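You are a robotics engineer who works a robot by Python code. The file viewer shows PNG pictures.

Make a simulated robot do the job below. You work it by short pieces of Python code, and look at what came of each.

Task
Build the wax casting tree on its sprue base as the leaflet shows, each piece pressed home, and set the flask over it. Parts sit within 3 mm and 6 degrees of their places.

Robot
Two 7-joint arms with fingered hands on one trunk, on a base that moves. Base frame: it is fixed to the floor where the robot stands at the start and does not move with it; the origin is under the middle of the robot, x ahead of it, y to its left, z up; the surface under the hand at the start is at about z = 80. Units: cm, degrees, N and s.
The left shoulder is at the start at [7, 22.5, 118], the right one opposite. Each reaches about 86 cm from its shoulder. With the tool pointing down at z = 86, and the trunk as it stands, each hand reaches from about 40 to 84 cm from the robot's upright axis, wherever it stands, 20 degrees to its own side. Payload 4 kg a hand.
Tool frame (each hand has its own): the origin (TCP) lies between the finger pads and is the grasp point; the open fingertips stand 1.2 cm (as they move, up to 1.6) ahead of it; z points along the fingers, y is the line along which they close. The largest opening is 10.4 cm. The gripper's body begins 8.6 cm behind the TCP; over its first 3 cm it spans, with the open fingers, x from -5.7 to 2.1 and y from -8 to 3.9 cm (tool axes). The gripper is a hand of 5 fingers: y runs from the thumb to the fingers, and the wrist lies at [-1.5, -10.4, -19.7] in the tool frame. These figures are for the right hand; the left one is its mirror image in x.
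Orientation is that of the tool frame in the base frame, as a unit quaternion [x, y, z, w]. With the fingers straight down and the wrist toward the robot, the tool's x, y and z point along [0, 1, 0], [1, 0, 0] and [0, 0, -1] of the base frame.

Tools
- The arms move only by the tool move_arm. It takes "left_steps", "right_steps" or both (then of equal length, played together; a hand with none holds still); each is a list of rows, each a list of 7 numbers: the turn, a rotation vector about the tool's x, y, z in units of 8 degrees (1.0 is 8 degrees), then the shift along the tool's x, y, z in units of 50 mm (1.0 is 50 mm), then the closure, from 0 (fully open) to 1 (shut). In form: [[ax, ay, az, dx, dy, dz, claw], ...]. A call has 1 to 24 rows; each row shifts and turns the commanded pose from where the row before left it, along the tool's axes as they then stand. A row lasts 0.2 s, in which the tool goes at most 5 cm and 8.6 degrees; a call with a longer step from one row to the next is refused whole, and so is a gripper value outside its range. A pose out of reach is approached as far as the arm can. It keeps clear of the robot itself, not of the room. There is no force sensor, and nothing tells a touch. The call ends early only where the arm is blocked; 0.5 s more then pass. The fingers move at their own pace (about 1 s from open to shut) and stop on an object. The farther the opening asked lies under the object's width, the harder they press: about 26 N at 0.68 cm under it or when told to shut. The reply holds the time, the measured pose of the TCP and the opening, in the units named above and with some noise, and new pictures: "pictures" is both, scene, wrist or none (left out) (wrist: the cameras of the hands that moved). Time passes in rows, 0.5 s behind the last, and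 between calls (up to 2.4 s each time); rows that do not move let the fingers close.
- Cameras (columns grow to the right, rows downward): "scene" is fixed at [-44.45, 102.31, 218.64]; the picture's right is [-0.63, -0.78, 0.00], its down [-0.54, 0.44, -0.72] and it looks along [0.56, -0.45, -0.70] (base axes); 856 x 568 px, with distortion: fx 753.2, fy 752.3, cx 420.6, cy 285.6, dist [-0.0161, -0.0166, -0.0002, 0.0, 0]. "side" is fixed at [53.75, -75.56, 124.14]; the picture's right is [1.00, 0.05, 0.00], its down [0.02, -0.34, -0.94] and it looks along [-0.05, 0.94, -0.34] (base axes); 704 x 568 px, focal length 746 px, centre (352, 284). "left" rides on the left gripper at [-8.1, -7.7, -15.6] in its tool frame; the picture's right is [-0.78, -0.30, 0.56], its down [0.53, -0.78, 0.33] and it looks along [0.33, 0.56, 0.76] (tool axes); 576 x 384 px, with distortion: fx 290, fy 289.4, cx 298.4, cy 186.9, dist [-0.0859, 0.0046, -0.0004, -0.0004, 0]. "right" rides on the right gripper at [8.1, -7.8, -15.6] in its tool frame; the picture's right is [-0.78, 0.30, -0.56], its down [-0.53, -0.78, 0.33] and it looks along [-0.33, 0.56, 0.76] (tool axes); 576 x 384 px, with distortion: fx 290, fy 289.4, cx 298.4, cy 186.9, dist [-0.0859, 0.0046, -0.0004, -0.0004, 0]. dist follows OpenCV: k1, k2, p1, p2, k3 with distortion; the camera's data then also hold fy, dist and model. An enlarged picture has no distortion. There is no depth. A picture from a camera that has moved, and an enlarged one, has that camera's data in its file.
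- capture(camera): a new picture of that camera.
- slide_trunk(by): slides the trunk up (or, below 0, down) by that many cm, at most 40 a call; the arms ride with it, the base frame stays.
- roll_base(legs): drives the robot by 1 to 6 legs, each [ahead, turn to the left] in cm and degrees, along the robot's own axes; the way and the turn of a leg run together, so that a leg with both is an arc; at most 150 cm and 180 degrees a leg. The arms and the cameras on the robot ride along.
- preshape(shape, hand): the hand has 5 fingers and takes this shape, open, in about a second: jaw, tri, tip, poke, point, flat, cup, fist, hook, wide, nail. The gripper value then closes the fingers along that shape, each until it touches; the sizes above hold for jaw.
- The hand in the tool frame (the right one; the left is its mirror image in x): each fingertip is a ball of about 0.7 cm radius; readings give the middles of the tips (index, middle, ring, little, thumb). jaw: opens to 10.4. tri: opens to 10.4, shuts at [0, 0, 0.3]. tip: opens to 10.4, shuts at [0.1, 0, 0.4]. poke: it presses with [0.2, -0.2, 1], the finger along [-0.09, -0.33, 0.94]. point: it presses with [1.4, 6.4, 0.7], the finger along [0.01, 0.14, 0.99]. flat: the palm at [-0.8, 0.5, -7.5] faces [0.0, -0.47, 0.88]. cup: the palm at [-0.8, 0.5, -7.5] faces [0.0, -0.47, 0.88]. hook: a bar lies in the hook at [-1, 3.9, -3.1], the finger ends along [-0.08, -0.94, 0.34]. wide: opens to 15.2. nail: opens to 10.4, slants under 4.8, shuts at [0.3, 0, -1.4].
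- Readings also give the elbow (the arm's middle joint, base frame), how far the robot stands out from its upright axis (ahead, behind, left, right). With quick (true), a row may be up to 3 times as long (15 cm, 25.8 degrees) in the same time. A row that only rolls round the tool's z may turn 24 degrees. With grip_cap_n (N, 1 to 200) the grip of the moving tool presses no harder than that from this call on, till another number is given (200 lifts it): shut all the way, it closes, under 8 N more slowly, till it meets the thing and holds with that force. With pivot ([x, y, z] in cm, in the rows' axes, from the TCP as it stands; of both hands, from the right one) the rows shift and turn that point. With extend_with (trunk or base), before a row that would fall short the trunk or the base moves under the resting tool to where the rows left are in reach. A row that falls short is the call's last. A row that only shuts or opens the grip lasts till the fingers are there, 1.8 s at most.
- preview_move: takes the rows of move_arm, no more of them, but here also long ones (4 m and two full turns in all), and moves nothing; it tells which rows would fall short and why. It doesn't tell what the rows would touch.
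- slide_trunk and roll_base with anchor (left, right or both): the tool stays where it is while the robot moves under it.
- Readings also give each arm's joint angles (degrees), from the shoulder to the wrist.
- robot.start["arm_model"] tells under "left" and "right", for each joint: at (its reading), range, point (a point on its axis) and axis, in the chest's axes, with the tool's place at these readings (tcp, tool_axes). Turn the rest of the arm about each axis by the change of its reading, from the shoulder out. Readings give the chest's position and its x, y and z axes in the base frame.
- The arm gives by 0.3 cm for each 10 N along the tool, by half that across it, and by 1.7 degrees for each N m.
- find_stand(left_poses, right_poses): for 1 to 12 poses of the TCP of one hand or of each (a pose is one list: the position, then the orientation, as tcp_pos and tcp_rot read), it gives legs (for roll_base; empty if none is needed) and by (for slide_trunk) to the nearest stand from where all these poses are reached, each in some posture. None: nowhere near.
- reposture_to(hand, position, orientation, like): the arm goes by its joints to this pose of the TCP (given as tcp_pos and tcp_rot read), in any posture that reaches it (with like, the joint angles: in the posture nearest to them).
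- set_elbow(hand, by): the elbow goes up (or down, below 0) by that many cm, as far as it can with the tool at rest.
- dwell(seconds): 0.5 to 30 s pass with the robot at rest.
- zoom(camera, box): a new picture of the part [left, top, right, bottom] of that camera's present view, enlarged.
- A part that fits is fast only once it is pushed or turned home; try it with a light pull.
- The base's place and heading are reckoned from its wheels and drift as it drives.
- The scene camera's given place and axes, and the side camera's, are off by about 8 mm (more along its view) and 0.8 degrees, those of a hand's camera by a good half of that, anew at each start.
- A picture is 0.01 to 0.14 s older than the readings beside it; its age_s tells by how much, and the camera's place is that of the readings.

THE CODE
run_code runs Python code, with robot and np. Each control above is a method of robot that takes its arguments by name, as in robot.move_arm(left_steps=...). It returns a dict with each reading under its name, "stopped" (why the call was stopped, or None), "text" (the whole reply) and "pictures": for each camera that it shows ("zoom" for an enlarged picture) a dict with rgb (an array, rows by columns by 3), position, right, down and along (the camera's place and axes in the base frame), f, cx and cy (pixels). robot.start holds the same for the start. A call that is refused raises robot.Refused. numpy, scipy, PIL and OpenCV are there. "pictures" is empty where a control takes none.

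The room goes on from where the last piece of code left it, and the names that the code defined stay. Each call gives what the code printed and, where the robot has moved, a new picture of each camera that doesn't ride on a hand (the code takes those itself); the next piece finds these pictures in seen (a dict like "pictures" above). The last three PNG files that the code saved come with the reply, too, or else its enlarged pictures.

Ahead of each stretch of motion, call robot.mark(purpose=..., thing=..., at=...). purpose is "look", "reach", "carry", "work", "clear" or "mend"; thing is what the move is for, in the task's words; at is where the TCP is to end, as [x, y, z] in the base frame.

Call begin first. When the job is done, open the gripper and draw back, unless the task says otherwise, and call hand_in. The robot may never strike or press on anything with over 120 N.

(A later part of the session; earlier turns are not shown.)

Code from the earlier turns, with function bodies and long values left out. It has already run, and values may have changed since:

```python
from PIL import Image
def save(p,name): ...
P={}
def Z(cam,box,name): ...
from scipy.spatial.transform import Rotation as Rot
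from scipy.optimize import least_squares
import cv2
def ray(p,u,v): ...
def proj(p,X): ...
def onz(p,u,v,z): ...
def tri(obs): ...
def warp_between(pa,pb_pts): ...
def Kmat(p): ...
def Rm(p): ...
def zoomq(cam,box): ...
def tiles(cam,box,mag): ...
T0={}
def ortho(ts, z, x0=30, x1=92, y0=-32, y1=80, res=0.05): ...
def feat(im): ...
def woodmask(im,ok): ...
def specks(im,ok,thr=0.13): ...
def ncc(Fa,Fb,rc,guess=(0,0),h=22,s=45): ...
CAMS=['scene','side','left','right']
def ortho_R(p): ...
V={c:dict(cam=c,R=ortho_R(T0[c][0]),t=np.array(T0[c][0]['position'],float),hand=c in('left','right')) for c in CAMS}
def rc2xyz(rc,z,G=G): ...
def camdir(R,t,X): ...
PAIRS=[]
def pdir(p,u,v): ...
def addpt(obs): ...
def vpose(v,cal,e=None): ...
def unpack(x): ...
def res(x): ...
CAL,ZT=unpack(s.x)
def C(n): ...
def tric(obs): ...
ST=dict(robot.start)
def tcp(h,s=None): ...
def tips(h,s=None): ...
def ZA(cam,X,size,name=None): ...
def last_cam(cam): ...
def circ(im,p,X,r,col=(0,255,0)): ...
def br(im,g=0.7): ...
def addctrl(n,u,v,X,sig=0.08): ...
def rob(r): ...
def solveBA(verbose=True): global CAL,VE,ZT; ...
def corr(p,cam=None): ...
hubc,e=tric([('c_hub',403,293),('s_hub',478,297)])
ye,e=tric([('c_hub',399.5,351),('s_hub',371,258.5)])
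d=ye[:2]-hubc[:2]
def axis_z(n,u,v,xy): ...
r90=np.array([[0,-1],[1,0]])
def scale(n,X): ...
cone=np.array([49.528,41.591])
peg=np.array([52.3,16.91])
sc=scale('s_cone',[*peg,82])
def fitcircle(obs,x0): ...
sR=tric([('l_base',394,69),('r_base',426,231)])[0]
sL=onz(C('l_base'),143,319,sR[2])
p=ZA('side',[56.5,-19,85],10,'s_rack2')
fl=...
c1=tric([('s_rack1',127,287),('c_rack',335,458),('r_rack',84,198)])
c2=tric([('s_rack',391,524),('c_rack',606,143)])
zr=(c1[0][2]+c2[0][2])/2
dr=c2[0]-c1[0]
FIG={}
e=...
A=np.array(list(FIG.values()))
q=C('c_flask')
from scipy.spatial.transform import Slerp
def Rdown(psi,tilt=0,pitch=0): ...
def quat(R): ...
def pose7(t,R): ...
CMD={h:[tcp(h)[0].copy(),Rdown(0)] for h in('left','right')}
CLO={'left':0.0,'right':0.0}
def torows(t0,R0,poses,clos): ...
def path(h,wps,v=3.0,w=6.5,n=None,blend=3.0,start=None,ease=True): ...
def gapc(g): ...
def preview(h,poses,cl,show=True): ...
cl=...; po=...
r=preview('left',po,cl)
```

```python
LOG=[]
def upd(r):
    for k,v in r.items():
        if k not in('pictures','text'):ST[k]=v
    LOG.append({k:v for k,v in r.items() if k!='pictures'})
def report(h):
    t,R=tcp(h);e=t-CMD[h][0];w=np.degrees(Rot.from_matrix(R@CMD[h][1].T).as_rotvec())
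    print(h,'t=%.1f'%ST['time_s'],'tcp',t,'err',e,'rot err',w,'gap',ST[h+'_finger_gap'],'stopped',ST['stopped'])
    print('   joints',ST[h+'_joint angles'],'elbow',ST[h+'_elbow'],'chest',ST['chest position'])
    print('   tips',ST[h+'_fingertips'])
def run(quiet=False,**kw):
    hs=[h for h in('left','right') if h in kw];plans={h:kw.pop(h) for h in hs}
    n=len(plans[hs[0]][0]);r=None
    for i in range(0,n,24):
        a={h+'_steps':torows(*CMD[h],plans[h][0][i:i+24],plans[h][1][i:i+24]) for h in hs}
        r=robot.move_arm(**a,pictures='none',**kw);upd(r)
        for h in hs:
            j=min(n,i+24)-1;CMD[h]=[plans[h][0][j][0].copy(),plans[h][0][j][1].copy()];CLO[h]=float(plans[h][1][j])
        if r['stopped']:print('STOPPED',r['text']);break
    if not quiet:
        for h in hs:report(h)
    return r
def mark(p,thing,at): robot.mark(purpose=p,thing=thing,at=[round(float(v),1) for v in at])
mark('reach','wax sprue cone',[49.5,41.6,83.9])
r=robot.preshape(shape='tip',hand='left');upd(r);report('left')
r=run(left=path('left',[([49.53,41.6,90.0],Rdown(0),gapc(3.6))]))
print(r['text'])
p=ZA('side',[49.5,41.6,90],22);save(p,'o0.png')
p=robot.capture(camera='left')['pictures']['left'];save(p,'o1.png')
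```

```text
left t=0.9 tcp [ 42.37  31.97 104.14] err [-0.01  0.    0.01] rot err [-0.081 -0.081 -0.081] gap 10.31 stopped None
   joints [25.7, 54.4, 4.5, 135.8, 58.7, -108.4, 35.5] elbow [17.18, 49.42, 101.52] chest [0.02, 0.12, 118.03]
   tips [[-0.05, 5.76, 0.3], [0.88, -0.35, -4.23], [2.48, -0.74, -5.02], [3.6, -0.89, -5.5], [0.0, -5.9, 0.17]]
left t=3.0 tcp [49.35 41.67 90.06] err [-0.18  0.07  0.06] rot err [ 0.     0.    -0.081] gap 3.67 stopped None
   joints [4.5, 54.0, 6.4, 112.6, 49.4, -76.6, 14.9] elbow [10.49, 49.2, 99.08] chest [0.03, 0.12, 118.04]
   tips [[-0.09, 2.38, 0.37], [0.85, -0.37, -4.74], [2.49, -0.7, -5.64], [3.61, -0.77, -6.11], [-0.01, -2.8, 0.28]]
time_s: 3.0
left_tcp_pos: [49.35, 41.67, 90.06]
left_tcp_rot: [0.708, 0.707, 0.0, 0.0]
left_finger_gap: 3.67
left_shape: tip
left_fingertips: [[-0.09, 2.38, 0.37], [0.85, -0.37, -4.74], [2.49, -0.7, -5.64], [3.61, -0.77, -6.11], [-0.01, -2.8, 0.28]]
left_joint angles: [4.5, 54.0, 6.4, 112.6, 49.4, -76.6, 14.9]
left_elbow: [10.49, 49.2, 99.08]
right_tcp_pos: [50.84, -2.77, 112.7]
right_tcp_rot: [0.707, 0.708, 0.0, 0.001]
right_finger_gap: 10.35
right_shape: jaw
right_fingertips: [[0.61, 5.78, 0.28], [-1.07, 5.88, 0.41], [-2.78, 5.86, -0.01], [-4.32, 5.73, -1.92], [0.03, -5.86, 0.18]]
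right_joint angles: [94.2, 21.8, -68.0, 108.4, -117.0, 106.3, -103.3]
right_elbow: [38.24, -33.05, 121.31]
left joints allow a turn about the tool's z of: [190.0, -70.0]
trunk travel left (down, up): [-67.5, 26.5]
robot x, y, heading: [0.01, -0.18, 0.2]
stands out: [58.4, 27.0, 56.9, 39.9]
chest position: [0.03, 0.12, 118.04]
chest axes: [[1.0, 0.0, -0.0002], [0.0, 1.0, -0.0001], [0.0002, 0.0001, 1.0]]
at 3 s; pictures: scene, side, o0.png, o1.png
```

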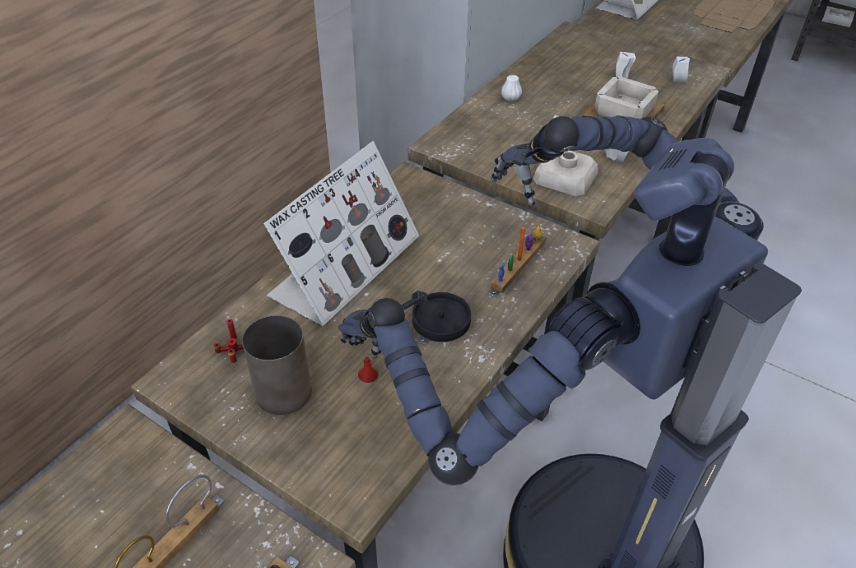

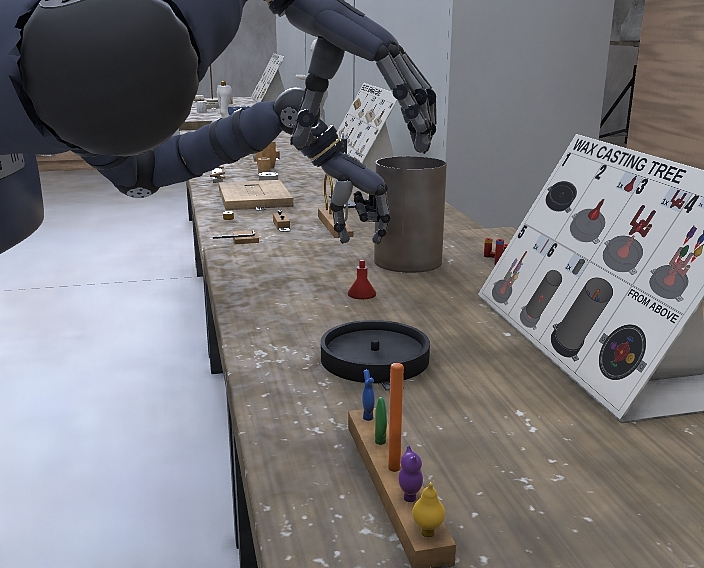

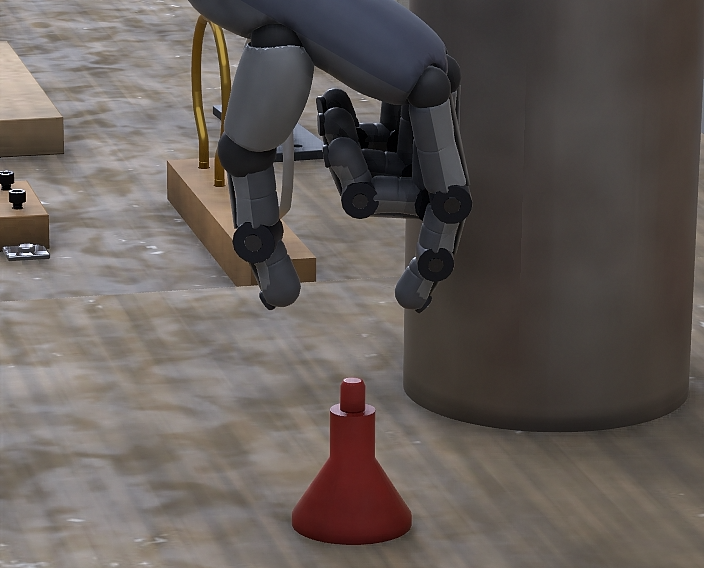

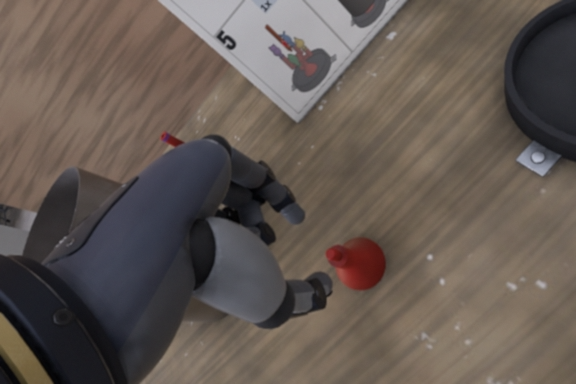

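```python
ORT={}
G2=dict(x0=28,x1=96,y0=-32,y1=82,res=0.05)
def mkort(name,view,ts):
    qs=[corr(dict(p,view=view)) for p in ts]
    im,ok=ortho(qs,ZT,**G2)
    rc,F,m=specks(im,ok)
    ORT[name]=dict(view=view,R=ortho_R(qs[0]),t=qs[0]['position'].copy(),z=ZT,F=F,m=m,rc=rc,im=im)
def matchort(a,b,s=14,thr=0.8,guess=(0,0)):
    A,B=ORT[a],ORT[b];L=[]
    for rc in A['rc']:
        if not B['m'][rc[0],rc[1]]:continue
        m=ncc(A['F'],B['F'],rc,guess=guess,s=s)
        if m and m[1]>thr:L.append((*rc,*m[0]))
    if len(L)<4:return None
    L=np.array(L);d=L[:,2:]-L[:,:2]
    X=np.c_[L[:,:2]/1000,np.ones(len(L))];k=np.linalg.norm(d-np.median(d,0),axis=1)<8
    for _ in range(3):
        if k.sum()<4:return None
        co=np.linalg.lstsq(X[k],d[k],rcond=None)[0];k=np.linalg.norm(d-X@co,axis=1)<2.5
    L=L[k]
    if len(L)<4:return None
    return (A['view'],B['view'],camdir(A['R'],A['t'],rc2xyz(L[:,:2],A['z'],G2)),camdir(B['R'],B['t'],rc2xyz(L[:,2:],B['z'],G2))),np.median(d[k],0)*0.05
def addview(cam,name,box=None,mag=2.2,refs=None,sig=(0.15,0.1),s=14):
    box=box or ([200,0,576,384] if cam=='left' else [0,0,376,384])
    ts=tiles(cam,box,mag)
    V[name]=dict(cam=cam,R=ortho_R(ts[0]),t=np.array(ts[0]['position'],float),hand=True,sig=sig,tcp=tcp(cam))
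    mkort(name,name,ts)
    for b in (refs or [k for k in ORT if k!=name]):
        m=matchort(name,b,s=s)
        if m:PAIRS.append(m[0]);print('  ',name,b,len(m[0][2]),m[1])
for c in CAMS:mkort(c,c,T0[c])
T1=tiles('scene',[130,150,610,545],4);mkort('scene1','scene',T1)
PAIRS=[]
for a,b in [('left','scene1'),('right','scene1'),('left','right'),('left','side'),('right','side'),('scene1','side'),('scene','side')]:
    m=matchort(a,b)
    if m:PAIRS.append(m[0]);print(a,b,len(m[0][2]),m[1])
V['left']['sig']=V['right']['sig']=(0.15,0.1)
addview('left','L1')
solveBA()
ims=[]
for cam in('side','left','scene'):
    p=ZA(cam,[49.4,41.6,88],9,'t1_'+cam);im=circ(br(p['rgb']),p,tips('left')[[0,4]],0.66);circ(im,p,[49.528,41.591,86.13],0.1,(0,255,255))
    Image.fromarray(im).save('o_%s.png'%cam);print(proj(corr(p),tips('left')[[0,4]]))
```

```text
left scene1 43 [ 0.001 -0.003]
right scene1 80 [ 0.002 -0.003]
left right 21 [-0.005  0.001]
left side 42 [ 0.004 -0.005]
right side 62 [ 0.008 -0.003]
scene1 side 92 [0.003 0.002]
scene side 78 [0.008 0.003]
   L1 scene 14 [0.079 0.052]
   L1 side 15 [0.072 0.046]
   L1 left 19 [0.083 0.044]
   L1 right 4 [0.084 0.036]
   L1 scene1 7 [0.087 0.058]
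scene [-0.158 -0.219 -0.416] [ 0.556  0.059 -0.589]
side [ 0.154  0.008 -0.282] [0.2   0.112 0.425]
left [ 0.117  0.042 -0.17 ] [-0.186 -0.277  0.125]
right [-0.159  0.536  0.141] [ 0.059 -0.639  0.805]
 view left [ 0.    -0.066  0.012] [0.002 0.007 0.026]
 view right [-0.115 -0.063 -0.111] [ 0.088  0.002 -0.034]
 view L1 [-0.048  0.029  0.004] [ 0.029 -0.003 -0.016]
ZT 80.15545051820139 +- 0.06760841224888102 pair med [0.202 0.195 0.122 0.164 0.124 0.194 0.226 0.319 0.233 0.25  0.101 0.311]
ctrl [0.007 0.089 0.016 0.088 0.159 0.091 0.157 0.072 0.034 0.213 0.022 0.063]
[[436.112 226.192]
 [246.515 218.441]]
[[218.03   86.106]
 [285.237 297.235]]
[[390.838 216.792]
 [469.1   297.682]]
at 3 s; pictures: o_side.png, o_left.png, o_scene.png
```

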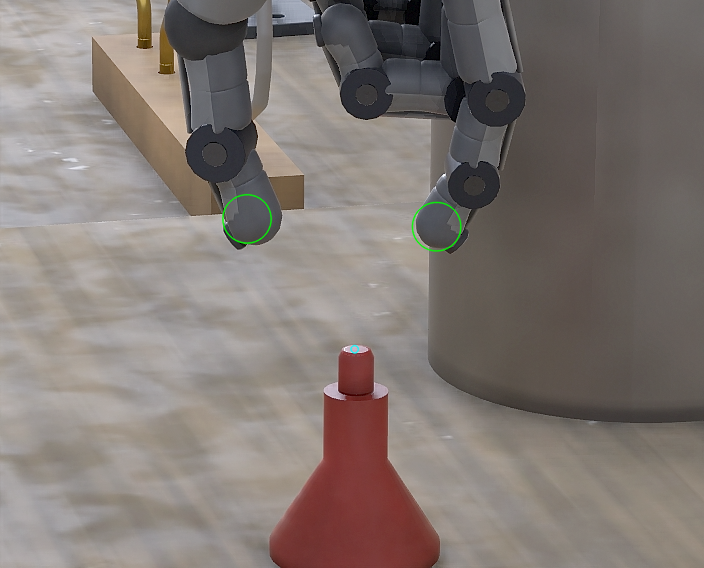

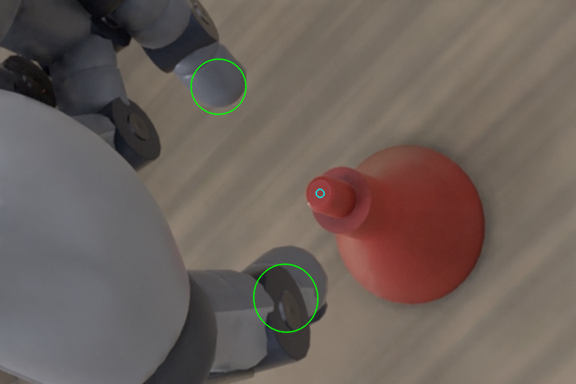

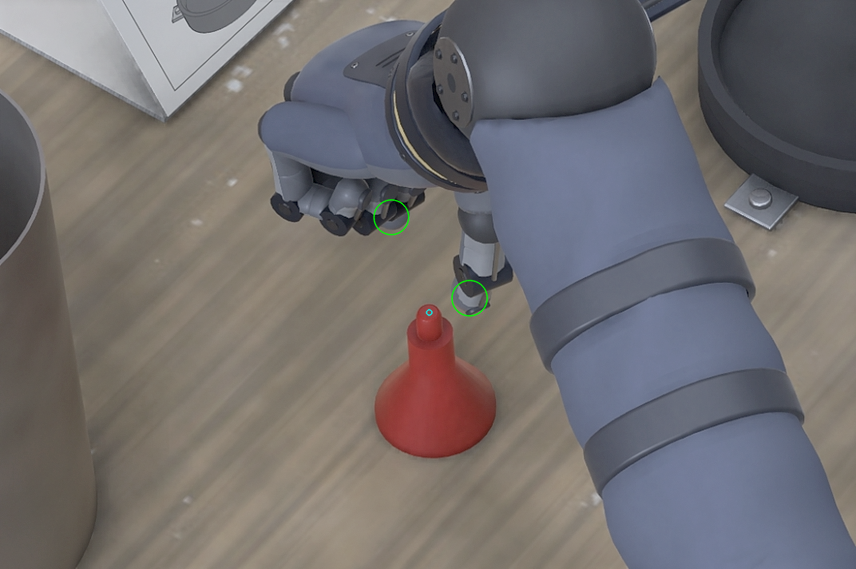

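```python
def hold(h,c,n=1): return [(CMD[h][0].copy(),CMD[h][1].copy())]*n,[c]*n
def cat(*pl): return sum([list(p[0]) for p in pl],[]),sum([list(p[1]) for p in pl],[])
def endof(pl): return pl[0][-1][0],pl[0][-1][1],pl[1][-1]
def shut(pl,c=1.0,n=1): return cat(pl,([pl[0][-1]]*n,[c]*n))
pl=path('left',[(CMD['left'][0]+[0.2,-0.03,-6.15],None,None)],v=1.6)
r=run(left=pl)
r=run(left=hold('left',1.0),grip_cap_n=18)
def look(h,X,cams=None,size=8,tag='t'):
    for cam in cams or ('side',h,'scene'):
        p=ZA(cam,X,size,tag+'_'+cam);Image.fromarray(br(p['rgb'],0.8)).save('o_%s.png'%cam)
look('left',[49.5,41.6,83.5])
```

```text
left t=4.4 tcp [49.8  41.96 83.92] err [0.07 0.39 0.07] rot err [ 0.     0.    -0.081] gap 3.45 stopped None
   joints [0.7, 50.0, 3.7, 107.7, 44.7, -68.5, 12.0] elbow [9.42, 47.65, 96.87] chest [0.04, 0.13, 118.05]
   tips [[-0.07, 2.49, 0.44], [0.85, -0.37, -4.74], [2.45, -0.62, -5.51], [3.62, -0.85, -6.24], [-0.08, -2.63, 0.25]]
left t=6.1 tcp [49.79 41.97 83.96] err [0.06 0.4  0.11] rot err [-0.081 -0.081 -0.081] gap 1.4 stopped None
   joints [0.7, 50.0, 3.7, 107.8, 44.7, -68.5, 12.1] elbow [9.42, 47.65, 96.87] chest [0.03, 0.13, 118.04]
   tips [[-0.93, 1.14, 0.41], [0.92, -0.41, -5.25], [2.53, -0.73, -5.99], [3.66, -0.72, -6.55], [0.22, -1.35, 0.14]]
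at 6 s; pictures: scene, side, o_side.png, o_left.png, o_scene.png
```

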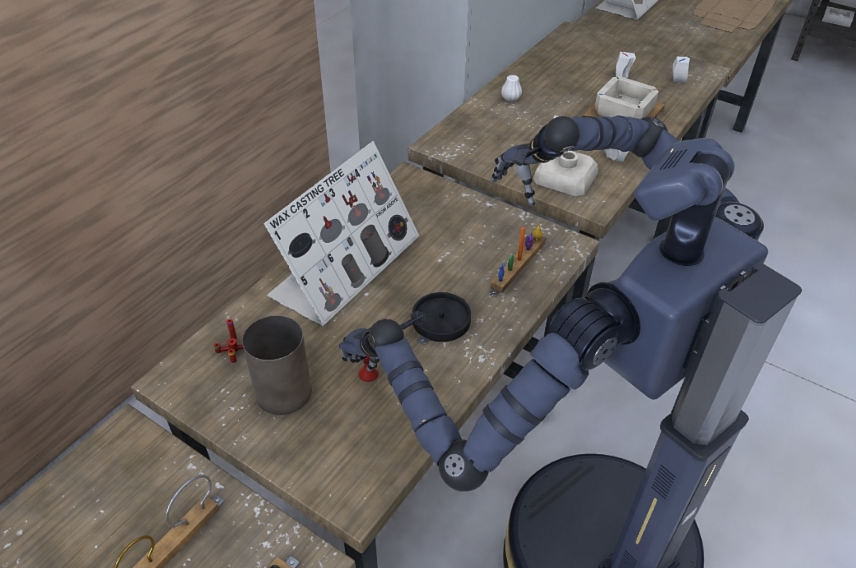

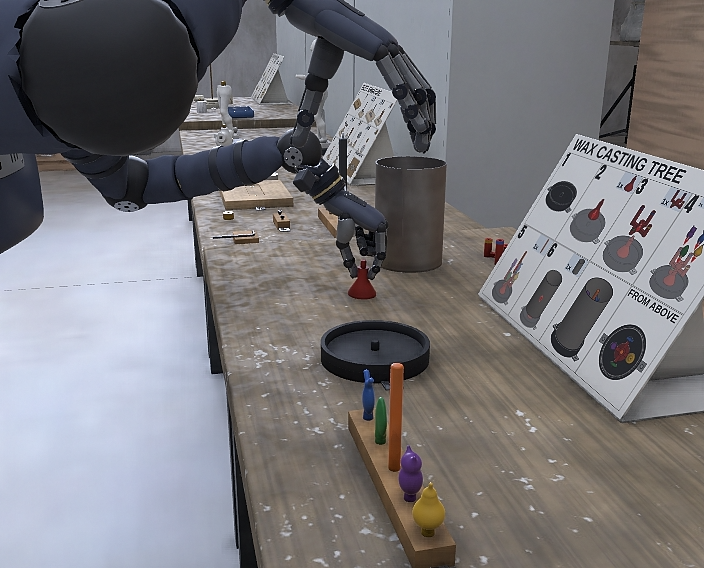

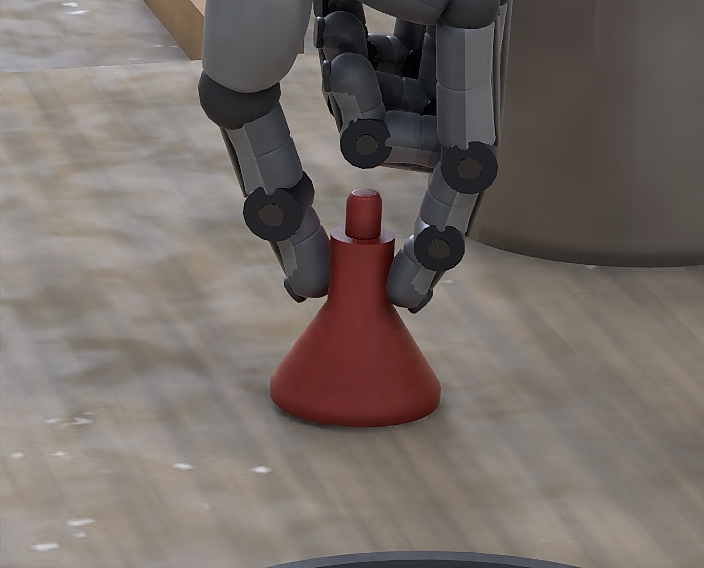

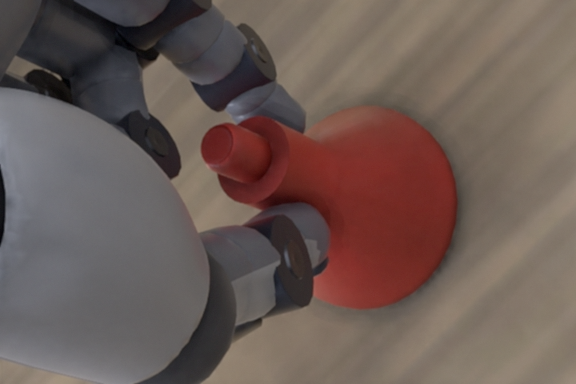

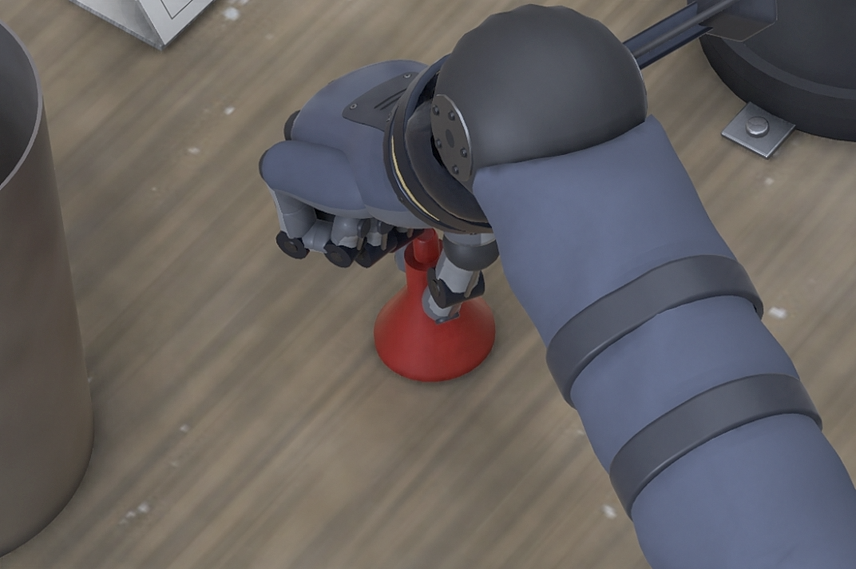

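```python
addview('left','L2',sig=(0.3,0.25),s=18)
solveBA()
print('top',tric([('t_side',364,193),('t_left',218,145)]))
print('shoulder',tric([('t_side',362.5,235),('t_left',251,161)]))
print('foot',tric([('t_side',355.5,391),('t_left',366,207),('t_scene',434.5,333)]))
print(ST['left_tcp_pos'],tips('left')[[0,4]])
```

```text
L2 scene 14 [-0.016 -0.053]
   L2 side 15 [-0.042 -0.053]
   L2 left 16 [-0.022 -0.043]
   L2 right 4 [-0.085 -0.04 ]
   L2 scene1 7 [-0.034 -0.053]
   L2 L1 19 [-0.122 -0.092]
scene [-0.161 -0.217 -0.416] [ 0.551  0.046 -0.571]
side [ 0.155  0.011 -0.281] [0.195 0.11  0.438]
left [ 0.123  0.04  -0.181] [-0.189 -0.274  0.122]
right [-0.161  0.535  0.142] [ 0.058 -0.64   0.806]
 view left [ 0.009 -0.061  0.005] [0.003 0.001 0.021]
 view right [-0.114 -0.062 -0.111] [ 0.088  0.003 -0.034]
 view L1 [-0.054  0.038 -0.003] [ 0.033 -0.002 -0.017]
 view L2 [-0.02  -0.069  0.061] [-0.036  0.032  0.031]
ZT 80.16026601059852 +- 0.067386636572364 pair med [0.213 0.197 0.122 0.173 0.127 0.198 0.226 0.34  0.27  0.232 0.149 0.399 0.32  0.146 0.344 0.115 0.316 0.194]
ctrl [0.007 0.092 0.017 0.089 0.161 0.088 0.159 0.073 0.033 0.213 0.023 0.062]
top (array([49.795, 41.436, 86.189]), array([0.013, 0.013]))
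shoulder (array([49.766, 41.52 , 84.947]), array([0.008, 0.008]))
foot (array([49.565, 41.444, 80.334]), array([0.074, 0.099, 0.03 ]))
[49.79, 41.97, 83.96] [[50.929 41.038 83.553]
 [48.441 42.192 83.818]]
at 6 s; pictures: 123_zoom.png, 124_zoom.png, 125_zoom.png
```

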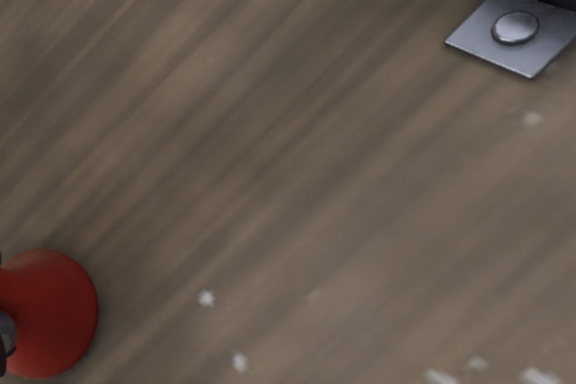

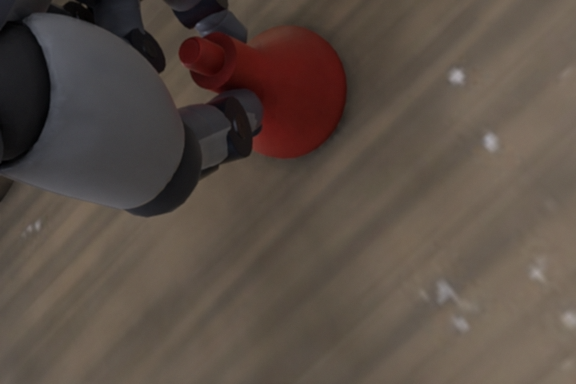

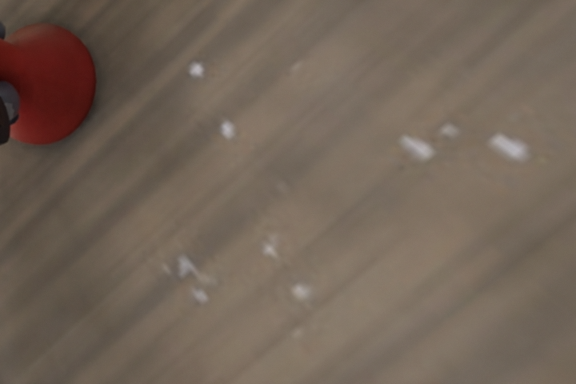

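```python
AM=robot.start['arm_model']
def fk(h,q,full=False):
    m=AM[h];R=np.eye(3);t=np.zeros(3);pts=[];axs=[]
    for i in range(7):
        a=np.array(m['axis'][i]);a=a/np.linalg.norm(a);p=np.array(m['point'][i])
        pts.append(R@p+t);axs.append(R@a)
        Ri=Rot.from_rotvec(a*np.radians(q[i]-m['at'][i])).as_matrix()
        t=t+R@(p-Ri@p);R=R@Ri
    T=R@np.array(m['tcp'])+t;Rt=R@np.array(m['tool_axes']).T
    return (T,Rt,np.array(pts),np.array(axs)) if full else (T,Rt)
for s in [robot.start]+LOG:
    T,Rt,pts,_=fk('left',s['left_joint angles'],True)
    print(T+s['chest position'],np.array(s['left_tcp_pos']),np.degrees(Rot.from_matrix(Rt@Rdown(0).T).as_rotvec()),pts[3]+s['chest position']-s['left_elbow'])
r=robot.preview_move(left_steps=[[0,0,0,0,0,0,1.0]]);print(r['text']);print(tips('left'))
r=robot.preview_move(left_steps=[[0,0,0,0,0,-2.0,1.0]]);print(r['text'])
print(CMD['left'][0])
```

```text
[ 42.374  32.173 104.208] [ 42.38  31.97 104.13] [-0.065  0.005  0.012] [-0.098  0.118  0.201]
[ 42.34   32.13  104.221] [ 42.37  31.97 104.14] [-0.023 -0.053 -0.058] [-0.108  0.108  0.201]
[49.382 41.708 90.167] [49.35 41.67 90.06] [-0.021  0.021 -0.029] [ 0.012  0.233 -0.021]
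[49.71  41.983 83.946] [49.8  41.96 83.92] [0.022 0.031 0.009] [-0.143  0.328  0.114]
[49.709 41.925 83.982] [49.79 41.97 83.96] [-0.03  -0.033  0.013] [-0.153  0.328  0.104]
every row is in reach
left fingertips at the last pose, as now bent (base frame): [[50.9, 40.8, 83.5], [49.3, 42.6, 89.1], [49.0, 44.2, 89.9], [49.0, 45.3, 90.5], [48.4, 41.9, 83.7]]
[[50.929 41.038 83.553]
 [49.374 42.898 89.208]
 [49.055 44.509 89.945]
 [49.066 45.64  90.504]
 [48.441 42.192 83.818]]
every row is in reach
left fingertips at the last pose, as now bent (base frame): [[50.9, 40.8, 93.5], [49.3, 42.6, 99.1], [49.0, 44.2, 99.9], [49.0, 45.3, 100.5], [48.4, 41.9, 93.7]]
[49.73 41.57 83.85]
at 6 s; pictures: scene, side
```

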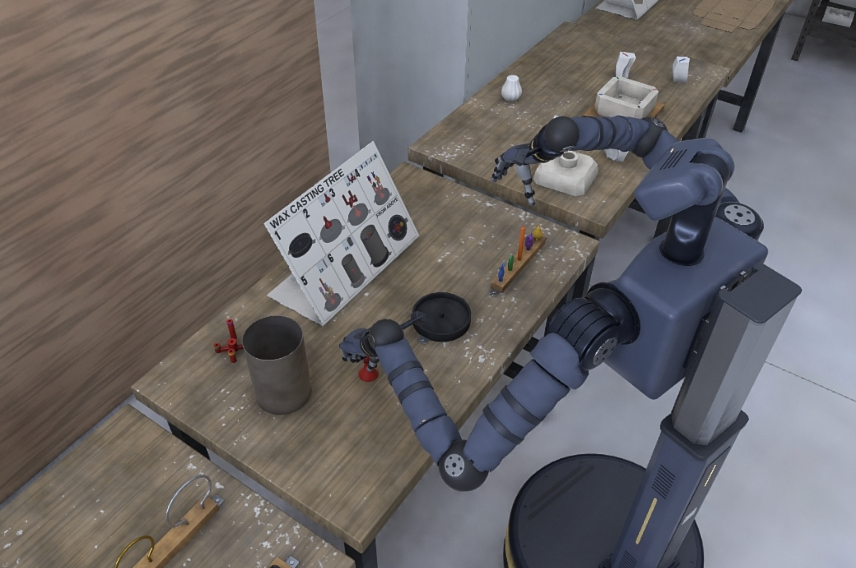

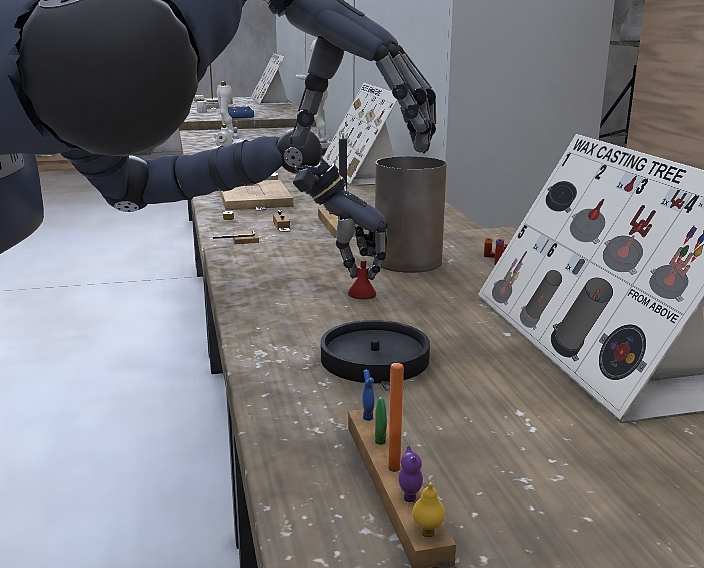

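```python
PEG=np.array([52.31,16.89,82.72])
CMD['left'][0]=np.array([49.75,41.68,83.88])
mark('carry','wax sprue cone',[52.5,17.4,85.2])
pl=path('left',[([49.75,41.68,89.0],None,None),([52.54,19,89.0],None,None),([52.54,17.42,87.4],None,None)],v=2.8,blend=2.0)
r=run(left=pl,grip_cap_n=13)
look('left',[52.3,16.9,85],cams=('side','left','right'))
```

```text
left t=9.4 tcp [52.52 17.08 87.34] err [-0.02 -0.34 -0.06] rot err [-0.081 -0.081 -0.081] gap 0.01 stopped None
   joints [26.4, 27.5, -29.6, 117.0, 17.7, -93.1, 36.9] elbow [21.94, 36.88, 92.11] chest [0.03, 0.11, 118.05]
   tips [[-0.47, 0.6, 0.46], [0.92, -0.46, -5.43], [2.42, -0.69, -6.21], [3.58, -0.81, -6.7], [0.07, -0.49, 0.3]]
at 9 s; pictures: scene, side, o_side.png, o_left.png, o_right.png
```

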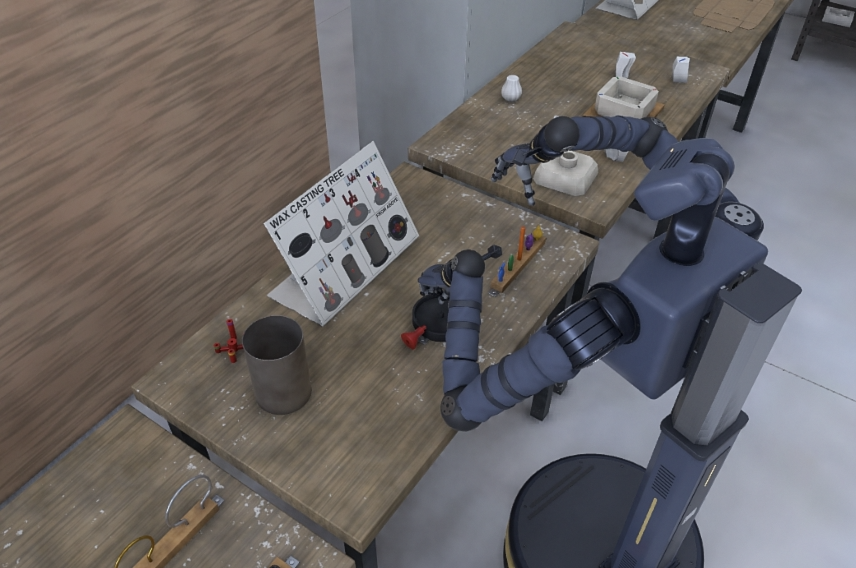

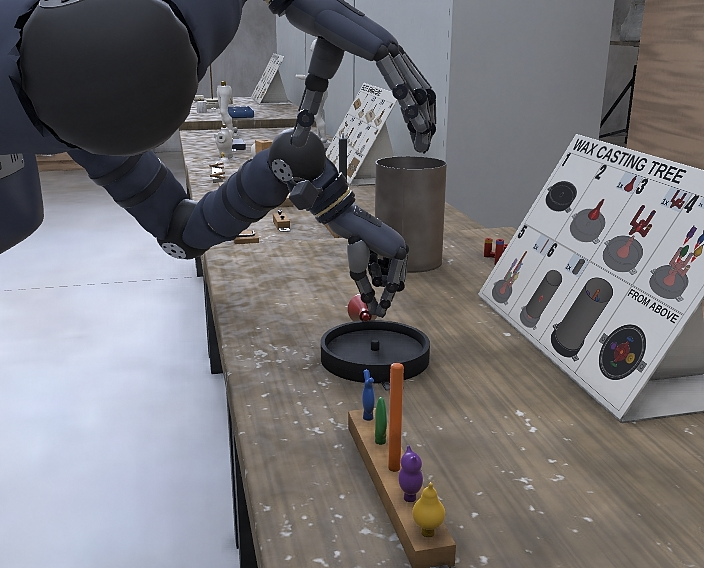

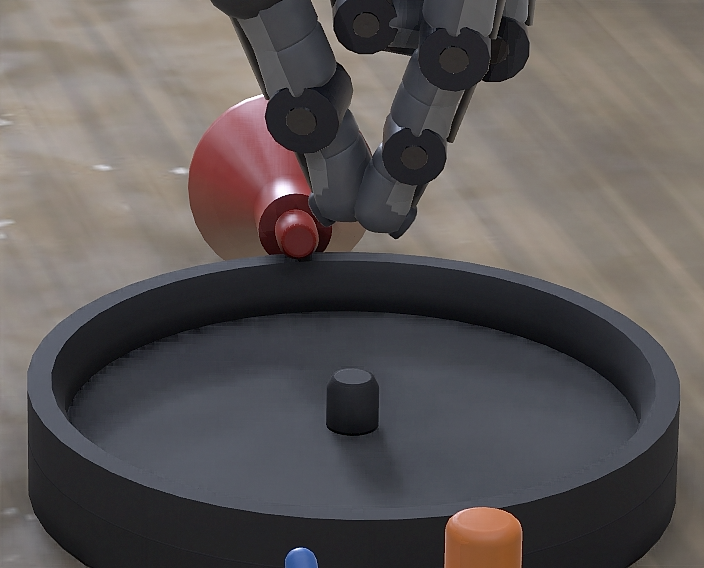

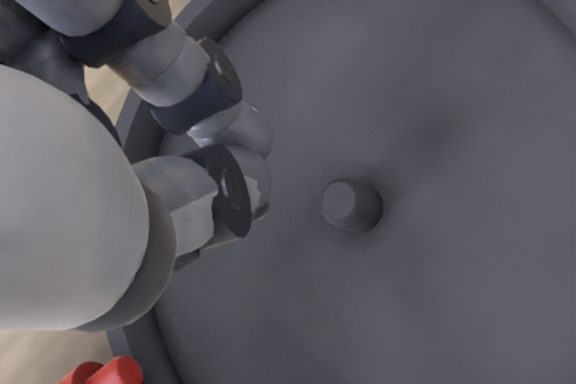

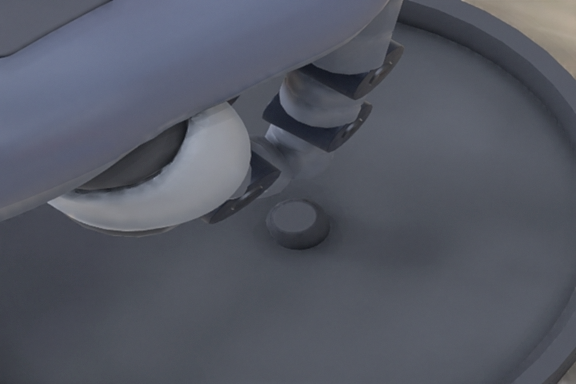

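```python
look('left',[50.3,28,82],cams=('scene','left','side'),size=11,tag='d')
```

```text
at 9 s; pictures: o_scene.png, o_left.png, o_side.png
```

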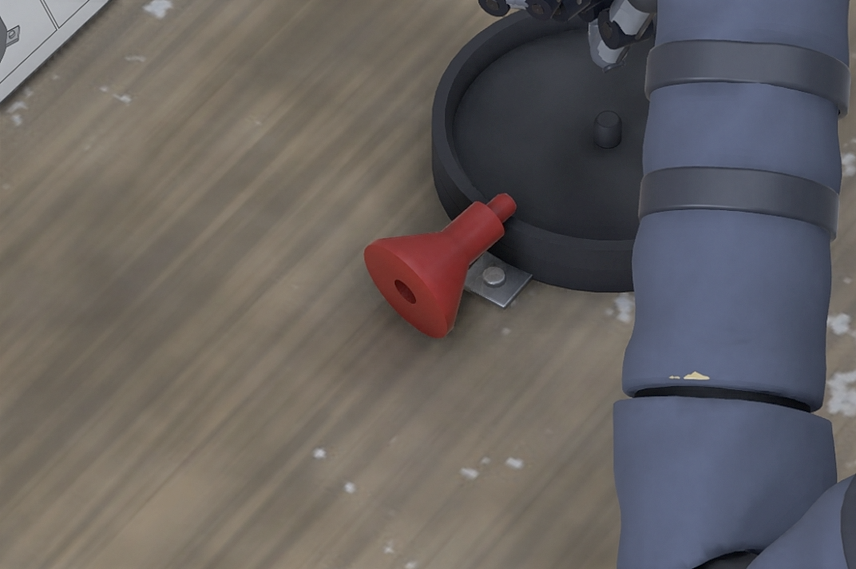

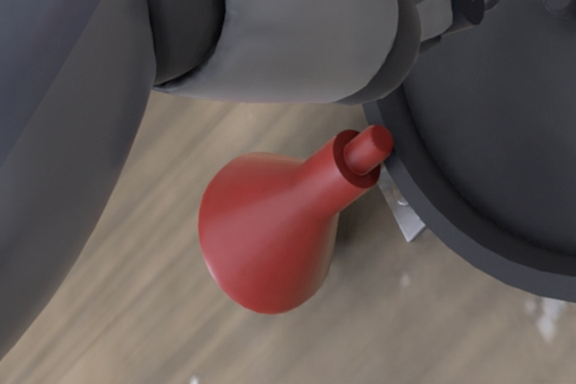

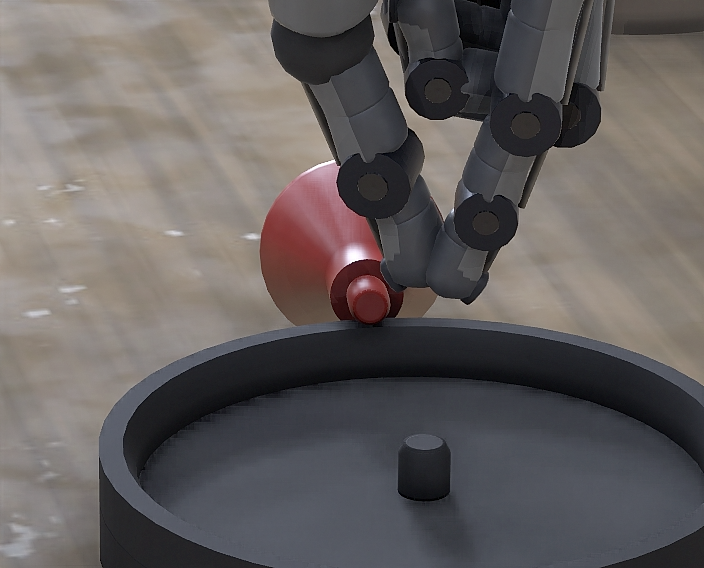

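```python
ctop,e=tric([('d_side',371,305),('d_left',377,141),('d_scene',508,203)]);print('top',ctop,e)
csh,e=tric([('d_side',367,294),('d_left',357,159)]);print('shoulder',csh,e)
# foot centre from the scene view and the known length
o,d=ray(C('d_scene'),405,291);ss=np.linspace(150,220,14001);X=o+ss[:,None]*d
k=np.argmin(abs(X[:,2]-(80.16+2.36*0.99)));cfoot=X[k];print('foot',cfoot,np.linalg.norm(ctop-cfoot))
ax=(ctop-cfoot)/np.linalg.norm(ctop-cfoot);print(ax,np.degrees(np.arcsin(ax[2])),np.degrees(np.arctan2(ax[1],ax[0])))
CONE=[(0,2.36),(0.4,2.36),(2.78,0.89),(4.75,0.89),(4.75,0.485),(5.8,0.485),(5.97,0.33)]
def ring(c,a,r,n=48):
    a=np.array(a,float);u=np.cross(a,[0.3,0.5,0.81]);u/=np.linalg.norm(u);v=np.cross(a,u);th=np.linspace(0,2*np.pi,n)
    return np.array(c)+r*(np.outer(np.cos(th),u)+np.outer(np.sin(th),v))
def poly(im,p,X,col=(0,255,0),S=1):
    uv=proj(corr(p),X);cv2.polylines(im,[np.round(((uv+0.5)*S-0.5)*16).astype(np.int32)],False,col,1,cv2.LINE_AA,4)
def drawrev(im,p,c,a,prof,col=(0,255,0),S=1):
    for s,r in prof:poly(im,p,ring(np.array(c)+s*np.array(a),a,r),col,S)
for cam in('scene','left'):
    p=P['d_'+cam];im=br(p['rgb'],0.8);drawrev(im,p,cfoot,ax,CONE);Image.fromarray(im).save('o_%s.png'%cam)
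mark('mend','wax sprue cone',cfoot+3.8*ax)
r=robot.preshape(shape='tri',hand='left');upd(r);CLO['left']=0.0;report('left')
p=ZA('side',[52,17,91],16);save(p,'o_side.png')
```

```text
top [50.856 23.439 83.293] [0.079 0.055 0.033]
shoulder [50.713 24.287 83.256] [0.077 0.077]
foot [50.24  29.257 82.495] 5.904713024720298
[ 0.104 -0.985  0.135] 7.770743446461028 -83.95065890131389
left t=10.3 tcp [52.42 17.13 87.38] err [-0.12 -0.29 -0.02] rot err [-0.081 -0.081 -0.081] gap 9.69 stopped None
   joints [26.4, 27.5, -29.5, 117.0, 17.8, -93.1, 36.9] elbow [21.88, 37.23, 92.22] chest [0.03, 0.12, 118.04]
   tips [[-0.78, 5.48, 0.43], [0.88, 5.53, 0.47], [2.43, -0.69, -5.58], [3.69, -0.93, -6.29], [-0.03, -5.66, 0.16]]
at 11 s; pictures: scene, side, o_scene.png, o_left.png, o_side.png
```

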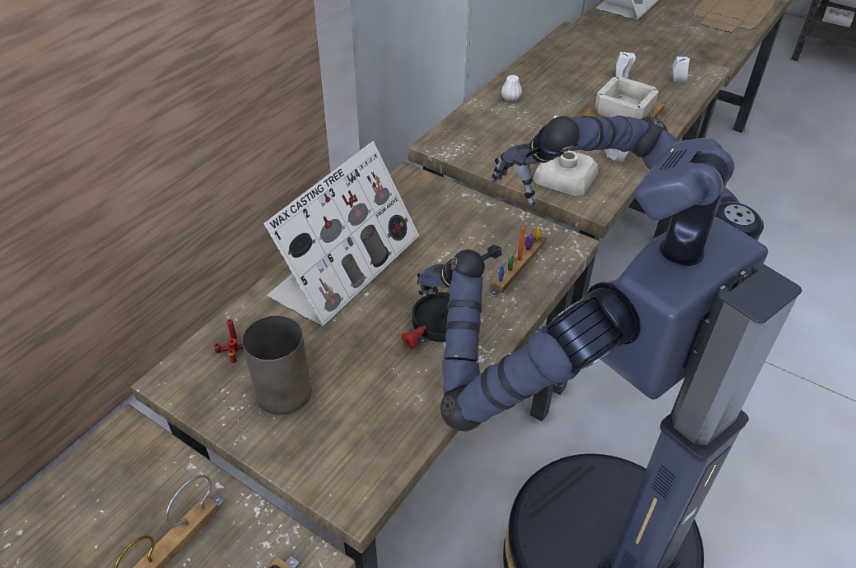

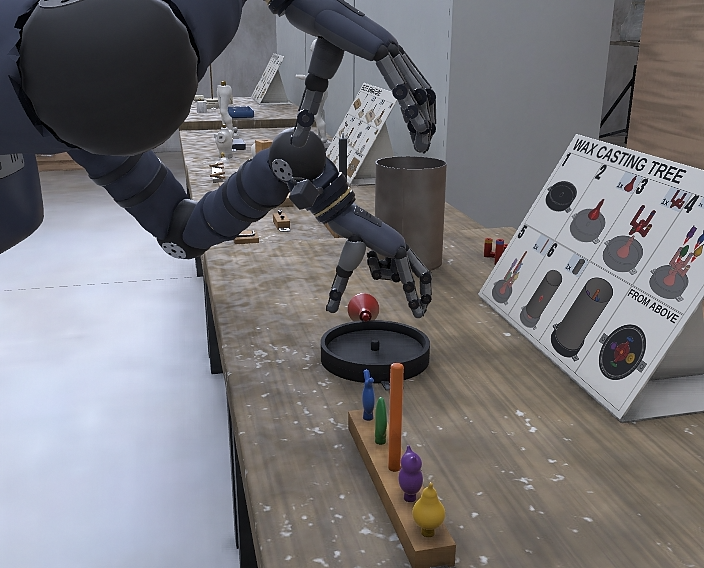

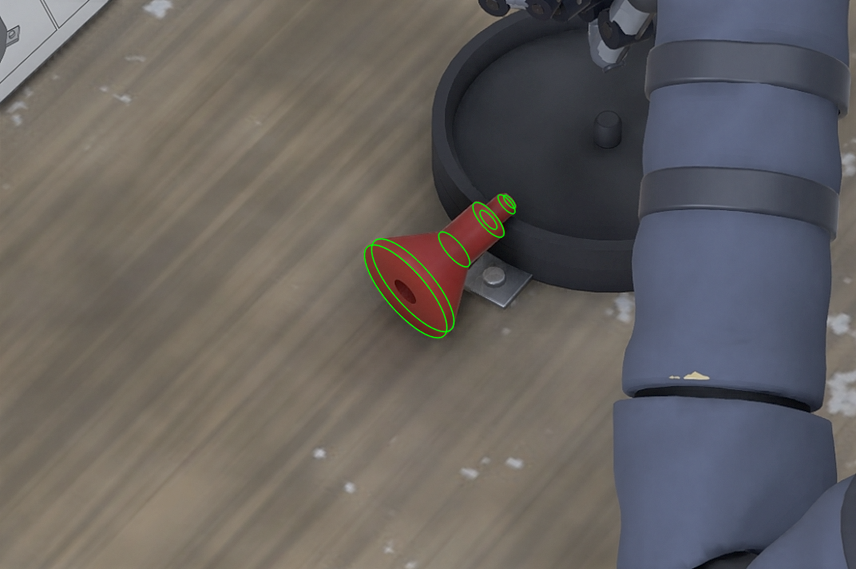

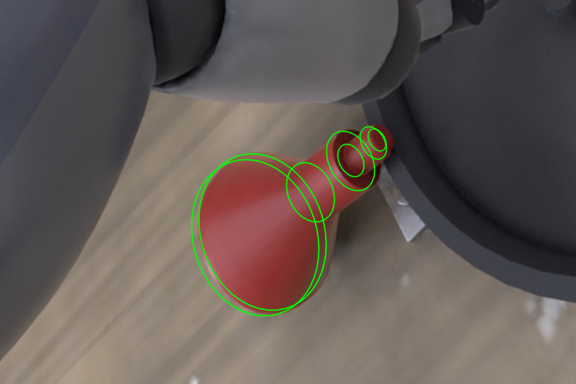

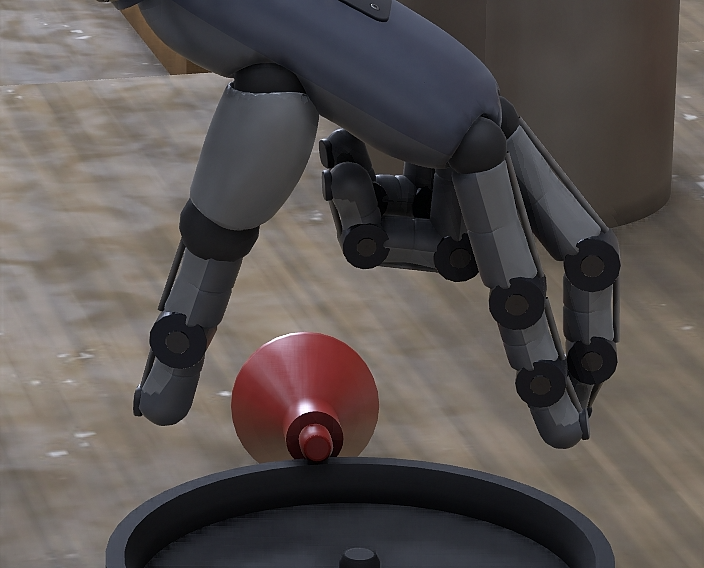

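```python
Rg=Rdown(6.05,25);gc=cfoot+3.5*ax;Tg=gc-0.35*Rg[:,2]
print(Tg)
pl=path('left',[(Tg-4.5*Rg[:,2],Rg,gapc(3.6)),(Tg-1.6*Rg[:,2],Rg,gapc(3.6))],v=2.0,w=5.5,blend=1.5)
print(len(pl[0]))
r=run(left=cat(pl,([pl[0][-1]],[pl[1][-1]])))
def overlay(h,X,size=9,cams=None,tag='t',draw=None,tipi=(0,1,4)):
    for cam in cams or ('side',h,'scene'):
        p=ZA(cam,X,size,tag+'_'+cam);im=br(p['rgb'],0.8)
        if tipi:circ(im,p,tips(h)[list(tipi)],0.66,(255,255,0))
        if draw:draw(im,p)
        Image.fromarray(im).save('o_%s.png'%cam)
overlay('left',gc,draw=lambda im,p:drawrev(im,p,cfoot,ax,CONE))
```

```text
[50.621 25.661 83.285]
8
left t=14.9 tcp [50.7 24.9 84.9] err [ 0.008 -0.089  0.165] rot err [ 0.048 -0.153 -0.103] gap 3.61 stopped None
   joints [27.8, 32.6, -41.1, 115.8, 0.5, -103.0, 35.4] elbow [21.62, 39.12, 93.52] chest [0.03, 0.12, 118.04]
   tips [[-0.88, 2.5, 0.39], [0.83, 2.56, 0.4], [2.54, -0.68, -5.44], [3.58, -0.76, -6.24], [-0.03, -2.58, 0.29]]
at 15 s; pictures: scene, side, o_side.png, o_left.png, o_scene.png
```

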